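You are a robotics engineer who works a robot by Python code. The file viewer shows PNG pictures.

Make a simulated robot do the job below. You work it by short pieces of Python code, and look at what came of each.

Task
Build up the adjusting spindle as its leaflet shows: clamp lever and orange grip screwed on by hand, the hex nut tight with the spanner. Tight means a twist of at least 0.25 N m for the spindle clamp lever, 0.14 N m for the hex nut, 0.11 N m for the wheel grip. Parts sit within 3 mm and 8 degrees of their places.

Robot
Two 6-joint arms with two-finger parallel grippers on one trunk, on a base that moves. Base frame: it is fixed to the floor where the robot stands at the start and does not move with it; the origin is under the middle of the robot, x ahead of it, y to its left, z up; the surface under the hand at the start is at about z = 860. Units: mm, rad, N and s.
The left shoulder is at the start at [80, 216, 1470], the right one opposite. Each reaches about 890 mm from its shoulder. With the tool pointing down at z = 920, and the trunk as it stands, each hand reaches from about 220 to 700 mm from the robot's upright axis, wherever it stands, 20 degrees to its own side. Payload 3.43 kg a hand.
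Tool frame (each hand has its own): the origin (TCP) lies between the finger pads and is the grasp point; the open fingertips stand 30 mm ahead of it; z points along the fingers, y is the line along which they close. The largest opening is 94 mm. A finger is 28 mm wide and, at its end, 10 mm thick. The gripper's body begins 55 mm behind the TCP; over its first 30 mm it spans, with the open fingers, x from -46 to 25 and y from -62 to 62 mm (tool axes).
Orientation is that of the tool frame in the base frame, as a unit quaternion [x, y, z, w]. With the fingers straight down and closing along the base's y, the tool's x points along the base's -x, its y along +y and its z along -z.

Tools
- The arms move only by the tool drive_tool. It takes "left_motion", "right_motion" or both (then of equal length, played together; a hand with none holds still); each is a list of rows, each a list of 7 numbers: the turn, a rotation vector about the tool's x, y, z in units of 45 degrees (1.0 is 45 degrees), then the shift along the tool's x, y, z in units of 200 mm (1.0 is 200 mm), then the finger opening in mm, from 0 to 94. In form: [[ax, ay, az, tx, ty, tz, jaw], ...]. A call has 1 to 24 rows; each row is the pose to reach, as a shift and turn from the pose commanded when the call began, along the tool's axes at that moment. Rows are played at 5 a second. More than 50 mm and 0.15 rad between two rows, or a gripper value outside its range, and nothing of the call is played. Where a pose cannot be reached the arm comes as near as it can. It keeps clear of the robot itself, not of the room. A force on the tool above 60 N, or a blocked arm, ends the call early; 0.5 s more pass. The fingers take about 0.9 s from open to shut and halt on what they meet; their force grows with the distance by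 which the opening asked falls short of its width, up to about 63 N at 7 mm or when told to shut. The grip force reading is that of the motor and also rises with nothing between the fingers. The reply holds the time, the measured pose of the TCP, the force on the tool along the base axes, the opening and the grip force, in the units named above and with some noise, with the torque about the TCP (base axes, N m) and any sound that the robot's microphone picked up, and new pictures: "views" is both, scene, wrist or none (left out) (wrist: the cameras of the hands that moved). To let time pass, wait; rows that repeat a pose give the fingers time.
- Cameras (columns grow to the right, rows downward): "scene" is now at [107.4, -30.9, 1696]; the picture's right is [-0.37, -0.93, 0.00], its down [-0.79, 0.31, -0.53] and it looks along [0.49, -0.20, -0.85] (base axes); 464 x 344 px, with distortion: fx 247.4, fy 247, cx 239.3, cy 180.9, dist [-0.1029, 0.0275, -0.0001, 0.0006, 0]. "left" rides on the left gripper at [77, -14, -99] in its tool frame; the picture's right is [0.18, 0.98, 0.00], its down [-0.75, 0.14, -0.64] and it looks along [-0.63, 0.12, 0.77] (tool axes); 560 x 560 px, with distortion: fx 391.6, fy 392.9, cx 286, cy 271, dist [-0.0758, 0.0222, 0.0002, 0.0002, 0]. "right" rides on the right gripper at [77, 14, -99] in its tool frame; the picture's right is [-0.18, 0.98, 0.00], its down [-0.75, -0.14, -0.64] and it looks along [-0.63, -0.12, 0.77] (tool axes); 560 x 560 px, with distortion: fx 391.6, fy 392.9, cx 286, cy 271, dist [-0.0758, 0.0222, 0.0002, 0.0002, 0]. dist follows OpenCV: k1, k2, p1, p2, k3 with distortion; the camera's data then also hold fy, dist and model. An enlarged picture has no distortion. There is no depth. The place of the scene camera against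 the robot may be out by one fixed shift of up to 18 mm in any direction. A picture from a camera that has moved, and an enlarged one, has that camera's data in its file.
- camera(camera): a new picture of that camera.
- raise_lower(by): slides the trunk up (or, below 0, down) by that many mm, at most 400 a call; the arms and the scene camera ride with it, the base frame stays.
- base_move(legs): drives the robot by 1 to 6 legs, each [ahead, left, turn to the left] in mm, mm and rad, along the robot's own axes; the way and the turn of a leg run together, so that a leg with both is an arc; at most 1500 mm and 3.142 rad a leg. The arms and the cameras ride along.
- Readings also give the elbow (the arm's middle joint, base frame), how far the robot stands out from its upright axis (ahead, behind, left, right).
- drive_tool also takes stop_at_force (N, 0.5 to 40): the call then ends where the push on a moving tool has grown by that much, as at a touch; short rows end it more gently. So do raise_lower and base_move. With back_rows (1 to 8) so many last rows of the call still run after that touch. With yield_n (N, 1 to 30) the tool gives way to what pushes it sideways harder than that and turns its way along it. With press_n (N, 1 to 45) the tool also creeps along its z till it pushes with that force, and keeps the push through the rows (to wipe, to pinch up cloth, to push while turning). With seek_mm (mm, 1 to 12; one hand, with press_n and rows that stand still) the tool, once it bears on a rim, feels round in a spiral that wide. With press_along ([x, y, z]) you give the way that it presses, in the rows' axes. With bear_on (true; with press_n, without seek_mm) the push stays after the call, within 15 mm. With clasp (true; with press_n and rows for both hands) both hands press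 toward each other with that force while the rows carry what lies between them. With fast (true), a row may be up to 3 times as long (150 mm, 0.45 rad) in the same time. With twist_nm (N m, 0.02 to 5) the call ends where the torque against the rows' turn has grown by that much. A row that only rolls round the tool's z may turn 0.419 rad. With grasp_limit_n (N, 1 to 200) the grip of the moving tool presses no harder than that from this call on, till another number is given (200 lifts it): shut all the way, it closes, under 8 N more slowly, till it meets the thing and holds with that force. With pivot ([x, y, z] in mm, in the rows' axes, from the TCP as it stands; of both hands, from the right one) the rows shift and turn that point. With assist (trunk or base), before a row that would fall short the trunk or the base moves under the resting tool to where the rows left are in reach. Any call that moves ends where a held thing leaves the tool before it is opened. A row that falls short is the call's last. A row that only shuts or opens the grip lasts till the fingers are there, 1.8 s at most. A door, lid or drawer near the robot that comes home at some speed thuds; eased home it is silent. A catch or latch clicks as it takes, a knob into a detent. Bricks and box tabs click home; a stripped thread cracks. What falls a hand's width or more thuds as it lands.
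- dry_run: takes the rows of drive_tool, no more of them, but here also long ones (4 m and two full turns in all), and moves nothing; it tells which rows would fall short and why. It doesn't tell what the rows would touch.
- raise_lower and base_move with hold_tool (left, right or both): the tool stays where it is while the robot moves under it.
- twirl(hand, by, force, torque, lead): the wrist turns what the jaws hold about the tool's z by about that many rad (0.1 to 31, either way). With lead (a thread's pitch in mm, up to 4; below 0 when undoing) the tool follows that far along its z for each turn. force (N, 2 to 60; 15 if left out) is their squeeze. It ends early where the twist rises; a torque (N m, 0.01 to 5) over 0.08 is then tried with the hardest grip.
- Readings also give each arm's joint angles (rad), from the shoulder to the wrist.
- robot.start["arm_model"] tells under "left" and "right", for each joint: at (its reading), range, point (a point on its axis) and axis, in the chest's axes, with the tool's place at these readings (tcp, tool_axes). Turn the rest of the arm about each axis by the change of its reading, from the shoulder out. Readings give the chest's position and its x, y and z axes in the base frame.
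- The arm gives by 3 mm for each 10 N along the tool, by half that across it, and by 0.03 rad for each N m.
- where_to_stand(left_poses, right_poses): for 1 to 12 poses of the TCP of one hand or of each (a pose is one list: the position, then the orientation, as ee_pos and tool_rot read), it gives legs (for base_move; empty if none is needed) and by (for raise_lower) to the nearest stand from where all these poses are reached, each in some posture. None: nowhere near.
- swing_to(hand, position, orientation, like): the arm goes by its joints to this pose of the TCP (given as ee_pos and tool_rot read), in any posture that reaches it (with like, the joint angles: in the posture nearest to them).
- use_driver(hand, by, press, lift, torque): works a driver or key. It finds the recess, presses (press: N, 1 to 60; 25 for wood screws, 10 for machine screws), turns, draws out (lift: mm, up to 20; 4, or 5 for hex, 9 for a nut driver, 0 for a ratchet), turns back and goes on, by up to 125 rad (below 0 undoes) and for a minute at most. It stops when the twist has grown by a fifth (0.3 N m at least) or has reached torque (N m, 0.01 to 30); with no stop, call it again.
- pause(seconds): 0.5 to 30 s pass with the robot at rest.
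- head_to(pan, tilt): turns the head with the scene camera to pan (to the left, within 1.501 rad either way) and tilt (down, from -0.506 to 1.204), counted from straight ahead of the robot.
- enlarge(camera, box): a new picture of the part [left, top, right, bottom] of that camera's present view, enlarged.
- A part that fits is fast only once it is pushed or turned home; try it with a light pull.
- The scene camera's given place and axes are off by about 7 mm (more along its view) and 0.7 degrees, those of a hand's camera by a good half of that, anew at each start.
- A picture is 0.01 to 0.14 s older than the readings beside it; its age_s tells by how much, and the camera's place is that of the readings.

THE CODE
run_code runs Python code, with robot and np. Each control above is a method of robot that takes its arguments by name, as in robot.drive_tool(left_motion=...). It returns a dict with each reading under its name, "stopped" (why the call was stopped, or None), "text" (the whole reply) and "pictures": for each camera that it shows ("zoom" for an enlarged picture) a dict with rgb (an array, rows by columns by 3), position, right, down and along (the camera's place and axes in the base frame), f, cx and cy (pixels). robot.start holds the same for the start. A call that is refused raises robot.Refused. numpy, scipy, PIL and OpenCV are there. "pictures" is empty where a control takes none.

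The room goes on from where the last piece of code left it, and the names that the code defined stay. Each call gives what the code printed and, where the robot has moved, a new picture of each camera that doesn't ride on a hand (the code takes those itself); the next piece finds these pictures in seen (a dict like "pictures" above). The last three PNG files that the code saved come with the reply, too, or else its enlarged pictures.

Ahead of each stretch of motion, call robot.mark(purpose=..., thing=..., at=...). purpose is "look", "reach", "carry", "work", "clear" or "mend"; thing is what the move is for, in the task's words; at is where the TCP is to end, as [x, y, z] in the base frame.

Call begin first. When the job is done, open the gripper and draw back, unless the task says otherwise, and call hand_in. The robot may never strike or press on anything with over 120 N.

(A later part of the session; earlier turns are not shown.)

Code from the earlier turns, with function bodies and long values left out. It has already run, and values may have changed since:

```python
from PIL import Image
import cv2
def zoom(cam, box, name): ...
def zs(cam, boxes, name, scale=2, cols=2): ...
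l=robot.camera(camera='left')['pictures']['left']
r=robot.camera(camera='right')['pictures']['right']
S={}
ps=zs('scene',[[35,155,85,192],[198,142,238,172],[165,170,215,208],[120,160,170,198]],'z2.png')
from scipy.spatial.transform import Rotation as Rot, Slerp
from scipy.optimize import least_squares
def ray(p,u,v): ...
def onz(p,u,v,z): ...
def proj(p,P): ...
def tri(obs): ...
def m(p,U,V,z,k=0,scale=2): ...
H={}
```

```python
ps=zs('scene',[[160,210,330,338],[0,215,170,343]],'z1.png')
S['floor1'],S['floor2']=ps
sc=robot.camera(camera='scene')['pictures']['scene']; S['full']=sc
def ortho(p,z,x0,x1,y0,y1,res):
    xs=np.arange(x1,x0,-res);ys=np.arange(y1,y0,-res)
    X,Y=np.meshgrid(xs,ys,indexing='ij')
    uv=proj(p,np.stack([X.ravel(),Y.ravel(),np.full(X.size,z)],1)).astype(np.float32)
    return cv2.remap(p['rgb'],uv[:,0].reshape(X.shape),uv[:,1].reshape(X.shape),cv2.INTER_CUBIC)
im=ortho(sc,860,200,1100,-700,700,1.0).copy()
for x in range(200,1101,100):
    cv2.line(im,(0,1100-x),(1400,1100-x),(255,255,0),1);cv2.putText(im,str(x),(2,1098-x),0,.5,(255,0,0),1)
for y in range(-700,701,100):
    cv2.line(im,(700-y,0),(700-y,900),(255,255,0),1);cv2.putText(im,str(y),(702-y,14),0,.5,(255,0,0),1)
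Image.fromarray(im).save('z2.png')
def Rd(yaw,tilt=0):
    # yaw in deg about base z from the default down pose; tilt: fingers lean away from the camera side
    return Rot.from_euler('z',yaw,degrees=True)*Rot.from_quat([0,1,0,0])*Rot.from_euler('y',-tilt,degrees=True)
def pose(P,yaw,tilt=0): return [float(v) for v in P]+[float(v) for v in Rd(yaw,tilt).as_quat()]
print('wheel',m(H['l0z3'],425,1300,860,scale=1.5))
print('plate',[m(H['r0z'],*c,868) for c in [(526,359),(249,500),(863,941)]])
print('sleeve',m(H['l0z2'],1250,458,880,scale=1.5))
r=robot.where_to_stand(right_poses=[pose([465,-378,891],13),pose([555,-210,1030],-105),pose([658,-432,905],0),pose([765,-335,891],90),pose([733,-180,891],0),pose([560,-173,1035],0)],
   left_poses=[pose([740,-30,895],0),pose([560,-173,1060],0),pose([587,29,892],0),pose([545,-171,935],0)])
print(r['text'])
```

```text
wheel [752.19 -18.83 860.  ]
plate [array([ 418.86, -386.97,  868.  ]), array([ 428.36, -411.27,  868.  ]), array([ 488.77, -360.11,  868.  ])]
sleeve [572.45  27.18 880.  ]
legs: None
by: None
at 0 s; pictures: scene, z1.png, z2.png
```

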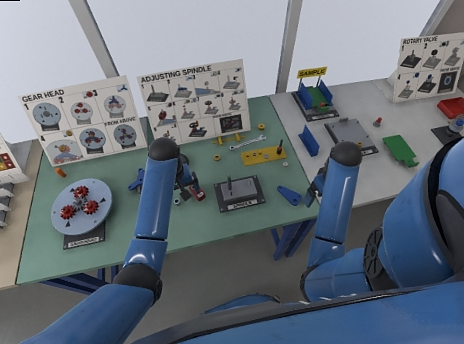

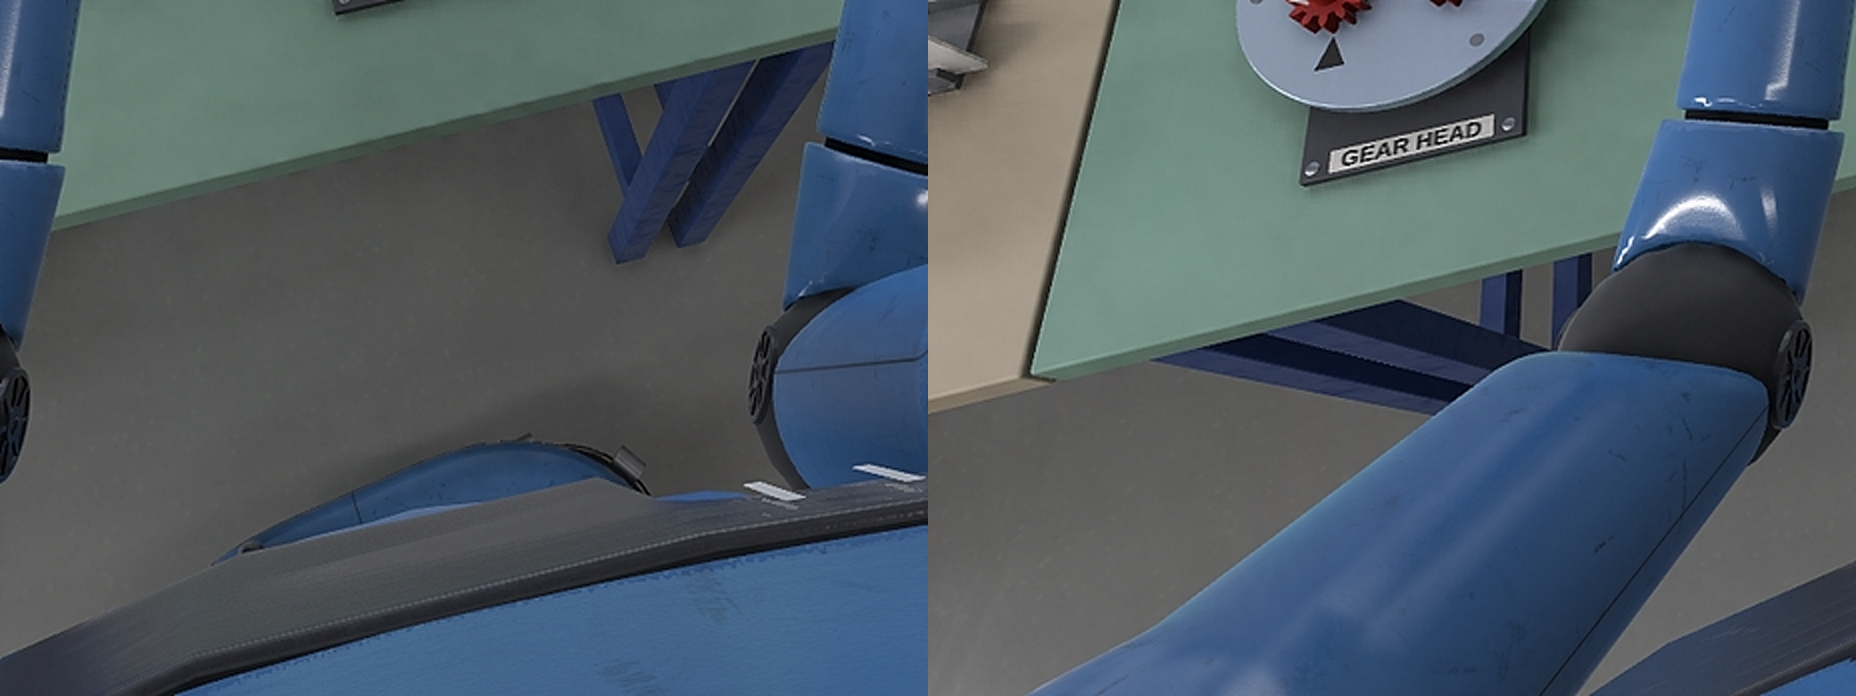

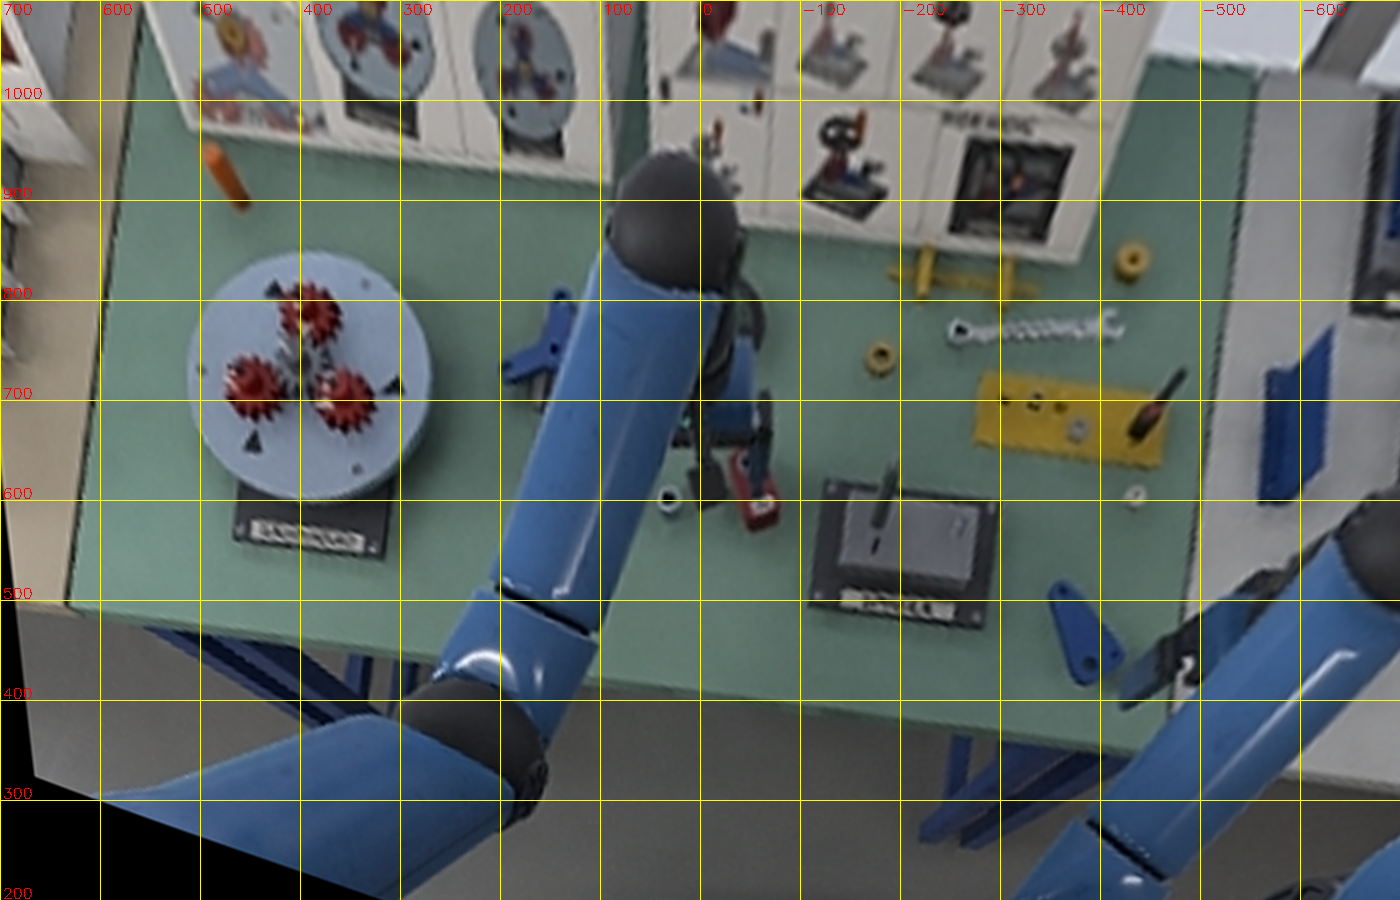

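```python
AM=robot.start['arm_model']
def fk(h,q,allp=False):
    a=AM[h];T=np.eye(4);pts=[]
    for i in range(7):
        ax=np.array(a['axis'][i]);p=np.array(a['point'][i]);pts.append(T[:3,:3]@p+T[:3,3])
        if np.linalg.norm(ax)<.5: continue
        R=Rot.from_rotvec(ax/np.linalg.norm(ax)*(q[i]-a['at'][i])).as_matrix()
        M=np.eye(4);M[:3,:3]=R;M[:3,3]=p-R@p;T=T@M
    P=T[:3,:3]@np.array(a['tcp'])+T[:3,3];R=T[:3,:3]@np.array(a['tool_axes']).T
    return (P,R,pts) if allp else (P,R)
def ik(h,P,R,stand,q0=None):
    # stand: x,y,heading(rad),chest z
    Rb=Rot.from_euler('z',stand[2]);Pc=Rb.inv().apply(np.array(P,float)-[stand[0],stand[1],stand[3]]);Rc=(Rb.inv()*R)
    idx=[0,1,3,4,5,6];rg=np.array(AM[h]['range'])[idx]
    if q0 is None:
        sh=np.array(AM[h]['point'][1]);az=np.arctan2(Pc[1]-sh[1],Pc[0]-sh[0]);xx=-Rc.as_matrix()[:,0];yw=np.arctan2(xx[1],xx[0])
        q0=[az if h=='left' else -az,.4,0,1.2,0,-1.6,(yw-az+np.pi)%(2*np.pi)-np.pi]
    x0=np.clip(np.array(q0)[idx],rg[:,0]+1e-3,rg[:,1]-1e-3)
    def f(x):
        q=np.zeros(7);q[idx]=x;p,r=fk(h,q)
        return np.r_[p-Pc,300*(Rot.from_matrix(r)*Rc.inv()).as_rotvec()]
    s=least_squares(f,x0,bounds=(rg[:,0],rg[:,1]));q=np.zeros(7);q[idx]=s.x
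    return q,np.linalg.norm(s.fun)
print('leg',m(S['floor1'],620,262,0),m(S['floor1'],610,238,0),'base',[m(S['floor1'],*c,200) for c in [(215,560),(350,490),(520,437),(640,462)]])
tg=[('right','plate',[452,-378,891],13),('right','plateup',[452,-378,1020],13),('right','pl',[542,-210,1030],-105),('right','lever',[645,-432,905],0),('right','span',[752,-350,891],90),('right','ring',[720,-180,891],0),('right','top',[547,-173,1040],0),('right','wheel',[750,-20,895],0),
('left','wheel',[750,-20,895],0),('left','top',[547,-173,1070],0),('left','sleeve',[572,27,892],0),('left','ring',[720,-180,891],0)]
for st in [(150,0,0,1470),(150,-30,-.13,1470),(170,-40,-.13,1500),(150,-60,-.13,1470)]:
    print(st)
    for h,n,P,y in tg:
        q,e=ik(h,P,Rd(y),st);print('  ',h,n,q,round(e,1))
print(robot.where_to_stand(right_poses=[pose([752,-350,891],90),pose([720,-180,891],0),pose([547,-173,1030],0)])['text'])
print(robot.where_to_stand(left_poses=[pose([750,-20,895],0),pose([547,-173,1060],0)])['text'])
print(robot.where_to_stand(left_poses=[pose([882,457,915],0),pose([882,457,1000],0)])['text'])
```

```text
leg [ 411.8  -417.04    0.  ] [ 444.96 -418.59    0.  ] base [array([259.42, 152.64, 200.  ]), array([268.68,   0.77, 200.  ]), array([ 248.71, -188.  ,  200.  ]), array([ 178.34, -297.84,  200.  ])]
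(150, 0, 0, 1470)
   right plate [ 0.63 -0.22  0.    1.87  0.   -1.65 -0.86] 0.0
   right plateup [ 0.63 -0.19  0.    2.22  0.   -2.01 -0.86] 12.0
   right pl [-1.31 -0.91  0.    2.53 -0.45 -1.55 -3.  ] 256.2
   right lever [ 0.48  0.32  0.    1.28  0.   -1.6  -0.48] 0.0
   right span [ 0.37  0.66  0.    0.03  1.3  -0.23  3.  ] 233.1
   right ring [-0.07  0.4   0.    1.11  0.   -1.51  0.07] 0.0
   right top [-0.13 -0.07  0.    2.14  0.   -2.01  0.13] 26.7
   right wheel [-0.36  0.68  0.    0.65  0.   -1.33  0.36] 0.0
   left wheel [-0.43  0.8   0.    0.42  0.   -1.22  0.43] 0.0
   left top [-0.89  0.48  0.    1.54  0.   -2.01  0.89] 6.8
   left sleeve [-0.5   0.1   0.    1.54  0.   -1.64  0.5 ] 0.0
   left ring [-0.68  0.92  0.    0.22  0.   -1.07  0.68] 42.4
(150, -30, -0.13, 1470)
   right plate [ 0.33 -0.21  0.    1.86  0.   -1.65 -0.69] 0.0
   right plateup [ 0.33 -0.18  0.    2.21  0.   -2.01 -0.69] 12.2
   right pl [-1.28 -0.66  0.    2.38 -0.44 -1.59 -3.  ] 271.5
   right lever [ 0.25  0.35  0.    1.23  0.   -1.58 -0.38] 0.0
   right span [ 0.08  0.66  0.    0.03  1.49 -0.07  3.  ] 235.3
   right ring [-0.27  0.53  0.    0.91  0.   -1.43  0.14] 0.0
   right top [-0.36  0.03  0.    2.03  0.   -2.01  0.23] 24.7
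   right wheel [-0.53  0.91  0.    0.22  0.   -1.1   0.4 ] 15.8
   left wheel [-0.24  0.55  0.    0.89  0.   -1.43  0.37] 0.0
   left top [-0.74  0.33  0.    1.73  0.   -2.01  0.87] 26.2
   left sleeve [-0.31 -0.03  0.    1.68  0.   -1.66  0.44] 0.0
   left ring [-0.52  0.9   0.    0.22  0.   -1.1   0.65] 7.3
(170, -40, -0.13, 1500)
   right plate [ 0.33 -0.26  0.    1.81  0.   -1.55 -0.69] 0.0
   right plateup [ 0.33 -0.24  0.    2.2   0.   -1.96 -0.69] 0.0
   right pl [-1.28 -0.62  0.    2.3  -0.41 -1.56 -3.  ] 250.4
   right lever [ 0.25  0.3   0.    1.22  0.   -1.52 -0.38] 0.0
   right span [ 0.05  0.62  0.    0.03  1.52 -0.04  3.  ] 221.1
   right ring [-0.3   0.49  0.    0.87  0.   -1.36  0.17] 0.0
   right top [-0.4  -0.01  0.    2.03  0.   -2.01  0.27] 4.8
   right wheel [-0.56  0.86  0.    0.22  0.   -1.05  0.43] 19.9
   left wheel [-0.24  0.49  0.    0.89  0.   -1.38  0.37] 0.0
   left top [-0.76  0.26  0.    1.77  0.   -2.01  0.89] 11.0
   left sleeve [-0.3  -0.08  0.    1.65  0.   -1.56  0.43] 0.0
   left ring [-0.53  0.84  0.    0.22  0.   -1.05  0.66] 6.3
(150, -60, -0.13, 1470)
   right plate [ 0.23 -0.24  0.    1.89  0.   -1.64 -0.59] 0.0
   right plateup [ 0.23 -0.21  0.    2.24  0.   -2.01 -0.59] 11.5
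   right pl [-1.22 -0.49  0.    2.3  -0.38 -1.66 -3.  ] 264.1
   right lever [ 0.19  0.32  0.    1.28  0.   -1.6  -0.32] 0.0
   right span [-0.09  0.94  0.    0.03  2.86  0.98  1.69] 70.9
   right ring [-0.33  0.55  0.    0.87  0.   -1.42  0.2 ] 0.0
   right top [-0.44  0.06  0.    2.01  0.   -2.01  0.31] 23.9
   right wheel [-0.58  0.92  0.    0.22  0.   -1.09  0.45] 24.9
   left wheel [-0.19  0.5   0.    0.96  0.   -1.46  0.32] 0.0
   left top [-0.7   0.26  0.    1.82  0.   -2.01  0.83] 32.9
   left sleeve [-0.22 -0.06  0.    1.72  0.   -1.66  0.35] 0.0
   left ring [-0.48  0.76  0.    0.49  0.   -1.25  0.61] 0.0
legs: [[225.0, -75.0, 0.0], [0.0, 0.0, 0.524]]
by: 0.0
legs: None
by: None
legs: [[300.0, 225.0, 0.0], [0.0, 0.0, -0.262]]
by: 0.0
at 0 s; pictures: scene
```

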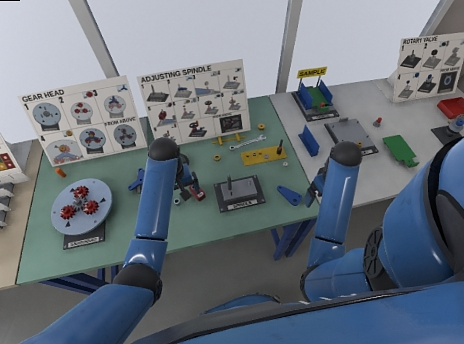

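```python
def ik(h,P,R,stand,q0=None):
    Rb=Rot.from_euler('z',stand[2]);Pc=Rb.inv().apply(np.array(P,float)-[stand[0],stand[1],stand[3]]);Rc=(Rb.inv()*R)
    idx=[0,1,3,4,5,6];rg=np.array(AM[h]['range'])[idx]
    if q0 is None:
        sh=np.array(AM[h]['point'][1]);az=np.arctan2(Pc[1]-sh[1],Pc[0]-sh[0]);xx=-Rc.as_matrix()[:,0];yw=np.arctan2(xx[1],xx[0])
        q0=[az if h=='left' else -az,.4,0,1.2,0,-1.6,(az-yw+np.pi)%(2*np.pi)-np.pi]
    x0=np.clip(np.array(q0)[idx],rg[:,0]+1e-3,rg[:,1]-1e-3)
    def f(x):
        q=np.zeros(7);q[idx]=x;p,r=fk(h,q)
        return np.r_[p-Pc,300*(Rot.from_matrix(r)*Rc.inv()).as_rotvec()]
    s=least_squares(f,x0,bounds=(rg[:,0],rg[:,1]));q=np.zeros(7);q[idx]=s.x
    return q,np.linalg.norm(s.fun)
for i in range(5):
    r=robot.camera(camera='right');p=r['pictures']['right']
    print(list(p['position']),list(p['along']),list(p['right']),r.get('right_ee_pos'),r.get('right_tool_rot'))
print(r['text'])
H['rf0'],H['rf1'],=zs('right',[[90,190,200,300],[370,145,480,255]],'z1.png',scale=1.5)
H['lf0'],H['lf1'],=zs('left',[[80,135,190,245],[360,185,470,295]],'z2.png',scale=1.5)
```

```text
[np.float64(276.0), np.float64(-407.1), np.float64(1098.6)] [np.float64(0.6303), np.float64(-0.1185), np.float64(-0.7672)] [np.float64(0.1846), np.float64(0.9828), np.float64(-0.0001)] None None
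[np.float64(276.0), np.float64(-407.1), np.float64(1098.6)] [np.float64(0.6303), np.float64(-0.1185), np.float64(-0.7672)] [np.float64(0.1846), np.float64(0.9828), np.float64(-0.0001)] None None
[np.float64(276.0), np.float64(-407.1), np.float64(1098.6)] [np.float64(0.6303), np.float64(-0.1185), np.float64(-0.7672)] [np.float64(0.1846), np.float64(0.9828), np.float64(-0.0001)] None None
[np.float64(276.0), np.float64(-407.1), np.float64(1098.6)] [np.float64(0.6303), np.float64(-0.1185), np.float64(-0.7672)] [np.float64(0.1846), np.float64(0.9828), np.float64(-0.0001)] None None
[np.float64(276.0), np.float64(-407.1), np.float64(1098.6)] [np.float64(0.6303), np.float64(-0.1185), np.float64(-0.7672)] [np.float64(0.1846), np.float64(0.9828), np.float64(-0.0001)] None None
taken
at 0 s; pictures: z1.png, z2.png
```

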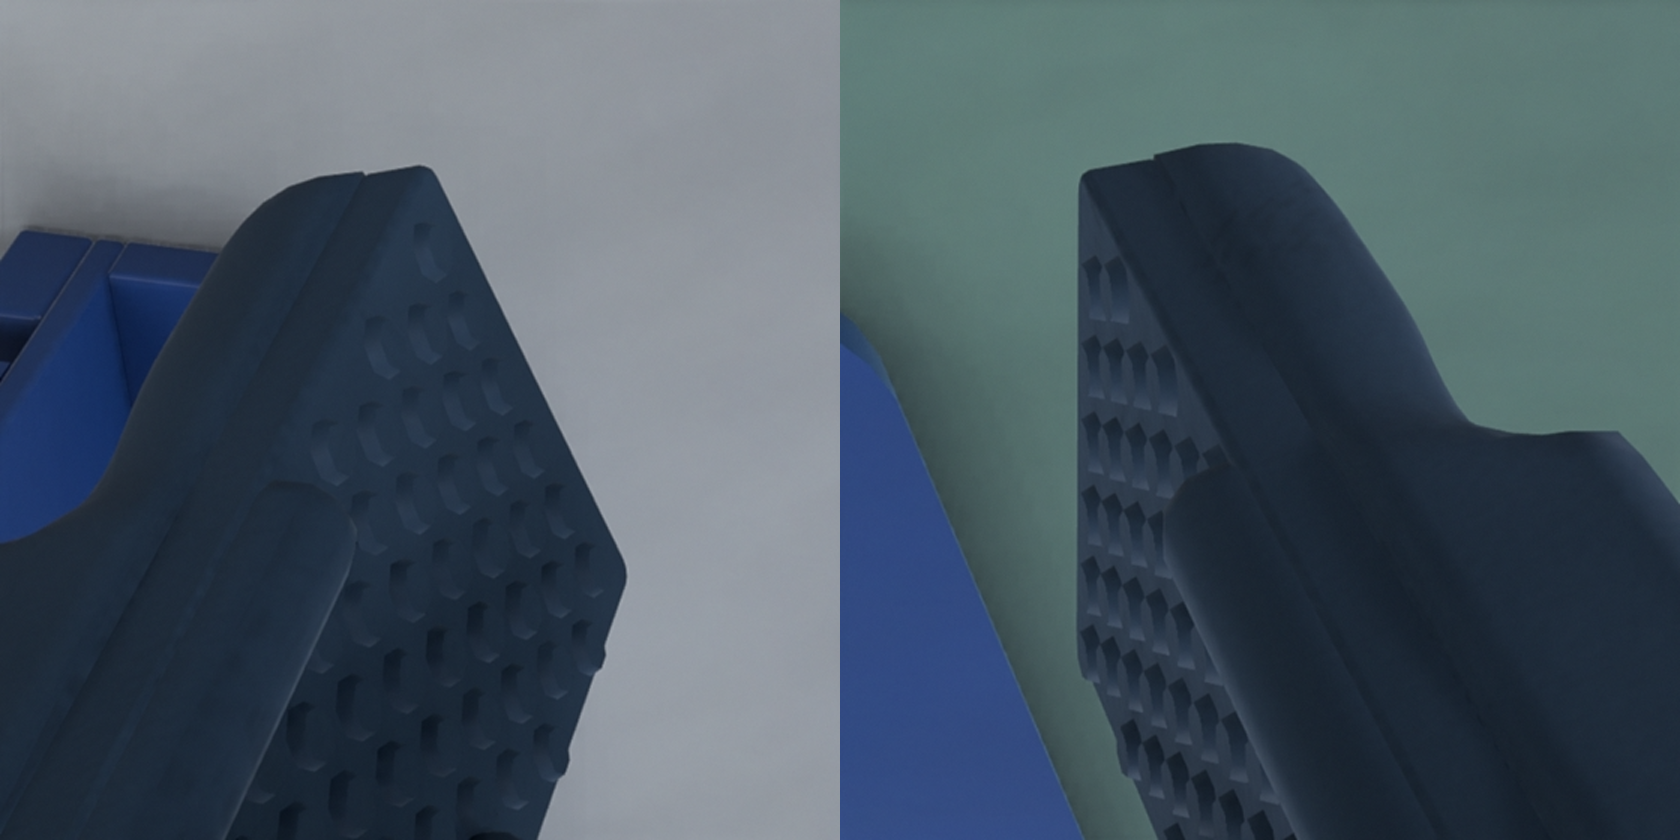

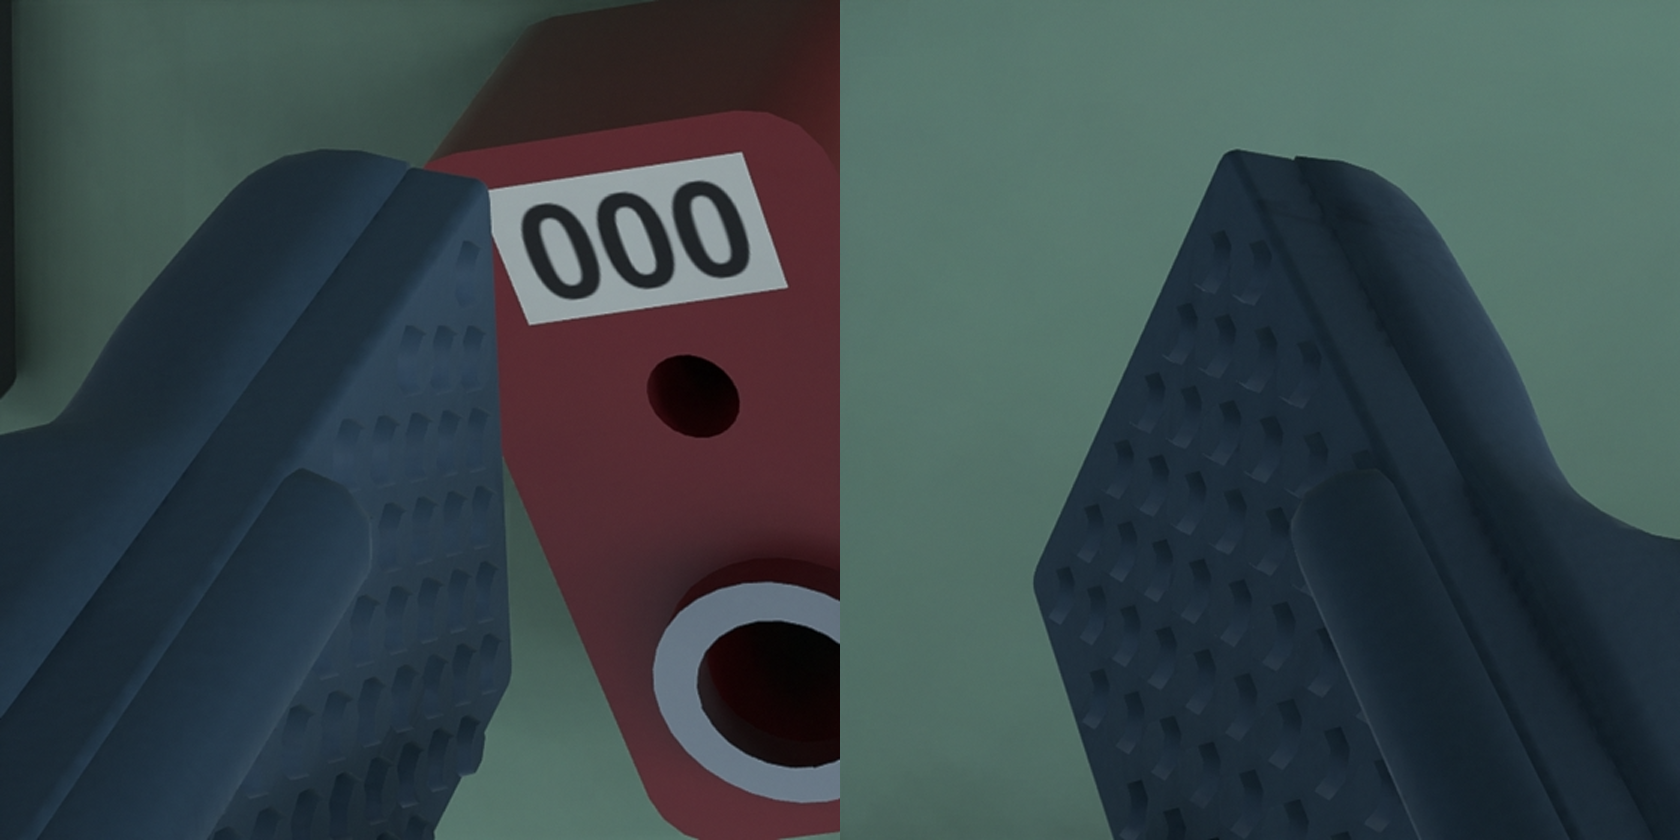

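```python
def uvz(p,U,V,scale):
    h,w=p['rgb'].shape[:2]
    return ((U%(w*scale)+.5)/scale-.5,(V%(h*scale)+.5)/scale-.5)
FC={'right':[('rf0',431,164),('rf0',629,573),('rf1',1080,171),('rf1',1078,660)],'left':[('lf0',488,180),('lf0',512,682),('lf1',1227,148),('lf1',1031,580)]}
for h in FC:
    P=np.array(robot.start[h+'_ee_pos']);R=Rot.from_quat(robot.start[h+'_tool_rot'])
    print(h,robot.start[h+'_ee_pos'],robot.start[h+'_tool_rot'],R.inv().apply(H[FC[h][0][0]]['position']-P))
    for k,U,V in FC[h]:
        print(R.inv().apply(onz(H[k],*uvz(H[k],U,V,1.5),P[2]-30)-P))
print(robot.start['pictures'].keys())
print(robot.dry_run(right_motion=[[0,0,0,0,0,-0.15,94]]))
```

```text
right [352.4, -421.1, 1000.0] [0.0, 1.0, 0.0, 0.0] [ 76.4  14.  -98.6]
[ 10.38 -53.06  30.  ]
[-17.14 -53.07  30.  ]
[10.76 43.17 30.  ]
[-17.69  43.17  30.  ]
left [532.1, 0.1, 999.9] [0.0, 1.0, 0.0, 0.0] [  78.7  -13.7 -100.1]
[ 13.84 -52.59  30.  ]
[-15.12 -52.7   30.  ]
[13.49 47.35 30.  ]
[-15.2   47.27  30.  ]
dict_keys(['scene', 'right', 'left'])
{'stopped': None, 'text': 'right hand would fall short: row 1 (row 1: joint 5 at its end (1 is at the shoulder); short by 25.0 mm and 0.0 rad; no clear posture reaches the last pose from here; it does with the base -71.0 mm ahead and 71.0 to the left; it does with the tool turned by [-0.262, 0.0, 0.0] rad about the base axes; with assist the robot looks for a place from which the rows are in reach)', 'right hand would fall short': 'row 1 (row 1: joint 5 at its end (1 is at the shoulder); short by 25.0 mm and 0.0 rad; no clear posture reaches the last pose from here; it does with the base -71.0 mm ahead and 71.0 to the left; it does with the tool turned by [-0.262, 0.0, 0.0] rad about the base axes; with assist the robot looks for a place from which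 the rows are in reach)', 'pictures': {}}
at 0 s; pictures: scene
```

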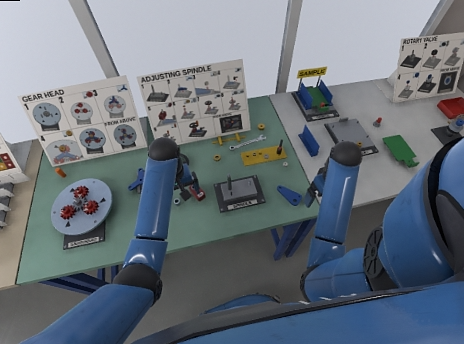

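```python
cur={'left':[np.array([531.6,0.1,1000.]),Rd(0),94.],'right':[np.array([353.0,-421.4,1000.]),Rd(0),94.]}
def row(h,P,R,j):
    P0,R0,_=cur[h]
    return [float(v) for v in np.r_[(R0.inv()*R).as_rotvec()/(np.pi/4),R0.inv().apply(np.array(P,float)-P0)/200,j]]
def dry(h,wps):
    return robot.dry_run(**{h+'_motion':[row(h,P,R,50) for P,R in wps]})['text']
for sh in ([160,0,38],[140,0,38]):
  sh=np.array(sh);print(sh)
  for h,n,P,y in [('right','plate',[452,-378,891],13),('right','plateup',[452,-378,1000],13),('right','pl',[542,-210,1030],-105),('right','pl2',[542,-210,915],-105),('right','lever',[645,-432,905],0),('right','span',[752,-330,891],-87),('right','span+',[752,-330,891],93),('right','ring',[720,-180,891],0),('right','top',[547,-173,1035],0),('right','top2',[547,-173,1020],150),('right','stud',[537,-249,945],-160),
  ('left','top',[547,-173,1070],-8),('left','cnt',[540,-173,935],-8),('left','sleeve',[572,27,892],0),('left','wheel',[752,-19,950],0),('left','wheel2',[547,-173,1080],-98)]:
    print('  ',h,n,dry(h,[(np.array(P)-sh,Rd(y))])[:250])
for h in ('left','right'): print(robot.start['pictures'][h]['position'])
```

```text
[160   0  38]
   right plate every row is in reach
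   right plateup every row is in reach
   right pl every row is in reach
   right pl2 every row is in reach
   right lever every row is in reach
   right span every row is in reach
   right span+ every row is in reach
   right ring every row is in reach
   right top every row is in reach
   right top2 every row is in reach
   right stud every row is in reach
   left top every row is in reach
   left cnt every row is in reach
   left sleeve every row is in reach
   left wheel every row is in reach
   left wheel2 every row is in reach
[140   0  38]
   right plate every row is in reach
   right plateup every row is in reach
   right pl every row is in reach
   right pl2 every row is in reach
   right lever every row is in reach
   right span every row is in reach
   right span+ every row is in reach
   right ring every row is in reach
   right top every row is in reach
   right top2 every row is in reach
   right stud every row is in reach
   left top every row is in reach
   left cnt every row is in reach
   left sleeve every row is in reach
   left wheel every row is in reach
   left wheel2 every row is in reach
[ 453.4  -13.6 1100. ]
[ 276.  -407.1 1098.6]
at 0 s; pictures: scene
```

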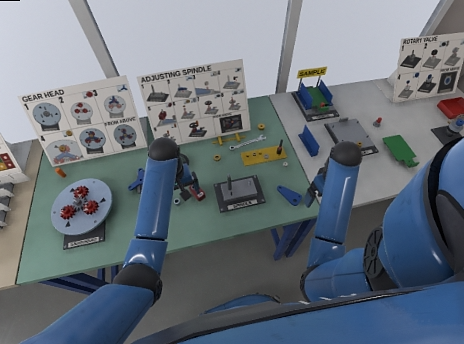

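```python
LOG=[]
def show(r,hs=('left','right')):
    LOG.append(r)
    print('t',r.get('time_s'),'stopped:',r['stopped'])
    for h in hs:
        if h+'_ee_pos' in r:
            e=(Rot.from_quat(r[h+'_tool_rot'])*Rd(0).inv()).as_euler('xyz',degrees=True)
            print(' ',h,r[h+'_ee_pos'],'rpy',e,'F',r[h+'_contact_force'],'M',r[h+'_moment'],'w',r[h+'_width'],'g',r[h+'_grip_force'],'q',r[h+'_joint angles'])
    skip=('stopped','text','time_s','pictures','stands out','chest axes','head pan, tilt','trunk travel left (down, up)','robot x, y, heading')
    ex={k:v for k,v in r.items() if k not in skip and not any(k==h+s for h in('left','right') for s in('_ee_pos','_tool_rot','_contact_force','_moment','_width','_grip_force','_joint angles','_elbow'))}
    print(' ',ex)
robot.mark(purpose='reach',thing='blue clamp plate',at=[513,-421,1038])
r=robot.base_move(legs=[[160,0,0]]);show(r);print(r['robot x, y, heading'])
if not r['stopped']:
    r=robot.raise_lower(by=37);print(r['text'])
l=robot.camera(camera='left')['pictures']['left']; rr=robot.camera(camera='right')['pictures']['right']
Image.fromarray(np.hstack([l['rgb'],rr['rgb']])).save('z3.png')
print(l['position'],rr['position'])
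```

```text
t 2.2 stopped: None
  left [687.1, 0.9, 1000.3] rpy [-0.   -0.11  0.11] F [-0.2, 0.6, -0.5] M [-0.03, -0.02, 0.02] w 93.7 g 0.0 q [-0.445, 0.429, 0.0, 1.412, 0.0, -1.841, 0.445]
  right [511.5, -421.7, 1000.8] rpy [-0.   -0.11  0.11] F [-0.8, -0.8, -0.2] M [-0.01, -0.01, -0.01] w 94.1 g 0.1 q [0.646, 0.002, 0.0, 1.993, 0.0, -1.995, -0.646]
  {'chest position': [157.1, -1.5, 1470.4]}
[160.4, -1.4, 0.001]
time_s: 3.3
left_ee_pos: [690.3, 1.4, 1036.2]
left_tool_rot: [-0.001, 1.0, 0.0, -0.001]
left_contact_force: [0.8, 0.1, 0.4]
left_moment: [0.0, 0.0, 0.03]
left_width: 93.7
left_grip_force: 0.0
left_joint angles: [-0.445, 0.429, 0.0, 1.412, 0.0, -1.841, 0.445]
left_elbow: [405.3, 137.7, 1194.8]
right_ee_pos: [512.8, -421.5, 1035.9]
right_tool_rot: [-0.001, 1.0, 0.0, -0.001]
right_contact_force: [0.2, 0.9, -0.1]
right_moment: [0.03, 0.03, 0.02]
right_width: 94.1
right_grip_force: 0.0
right_joint angles: [0.646, 0.002, 0.0, 1.993, 0.0, -1.997, -0.646]
right_elbow: [267.3, -236.3, 1144.2]
trunk travel left (down, up): [-839.0, 1.0]
robot x, y, heading: [160.7, -1.4, 0.001]
stands out: [583.0, 346.0, 309.0, 484.0]
chest position: [159.5, -0.3, 1507.1]
chest axes: [[1.0, 0.0016, -0.0007], [-0.0016, 1.0, 0.0002], [0.0007, -0.0002, 1.0]]
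head pan, tilt: [-0.38, 1.009]
[ 612.3  -13.1 1135. ] [ 434.9 -407.7 1135. ]
at 3 s; pictures: scene, z3.png
```

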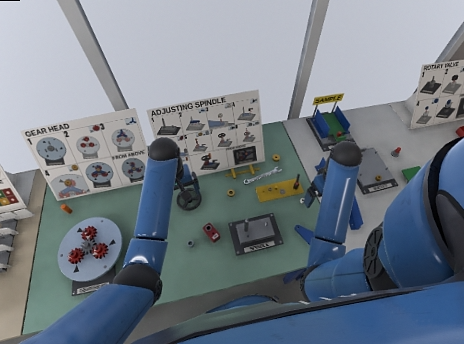

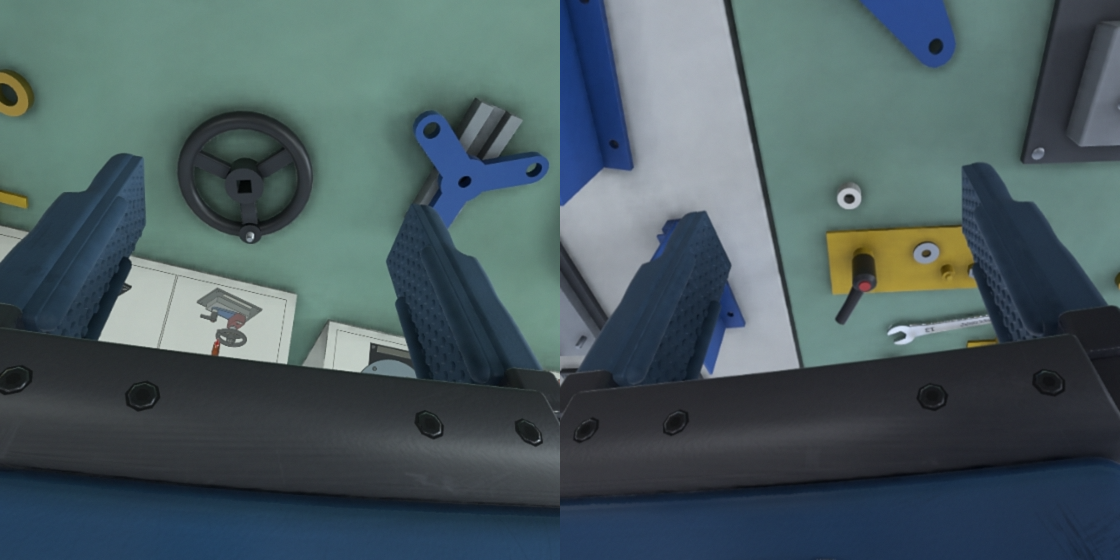

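```python
H['l1']=l;H['r1']=rr;S['full1']=seen['scene']
H['r1a'],H['r1b'],H['r1c'],H['r1d']=zs('right',[[320,0,420,100],[254,160,324,230],[255,235,350,330],[340,220,420,300]],'z1.png',scale=1.5)
H['l1a'],H['l1b'],H['l1c']=zs('left',[[172,103,322,253],[0,55,75,130],[170,260,290,380]],'z2.png',scale=1.5)
H['r1e'],=zs('right',[[450,80,560,190]],'z4.png',scale=1.5)
S['base1'],S['tray1'],S['cnt1'],S['wheel1']=zs('scene',[[225,210,287,257],[252,168,308,210],[180,216,228,252],[168,182,212,215]],'z3.png')
import os;os.remove('z4.png')
```

```text
at 3 s; pictures: z1.png, z2.png, z3.png
```

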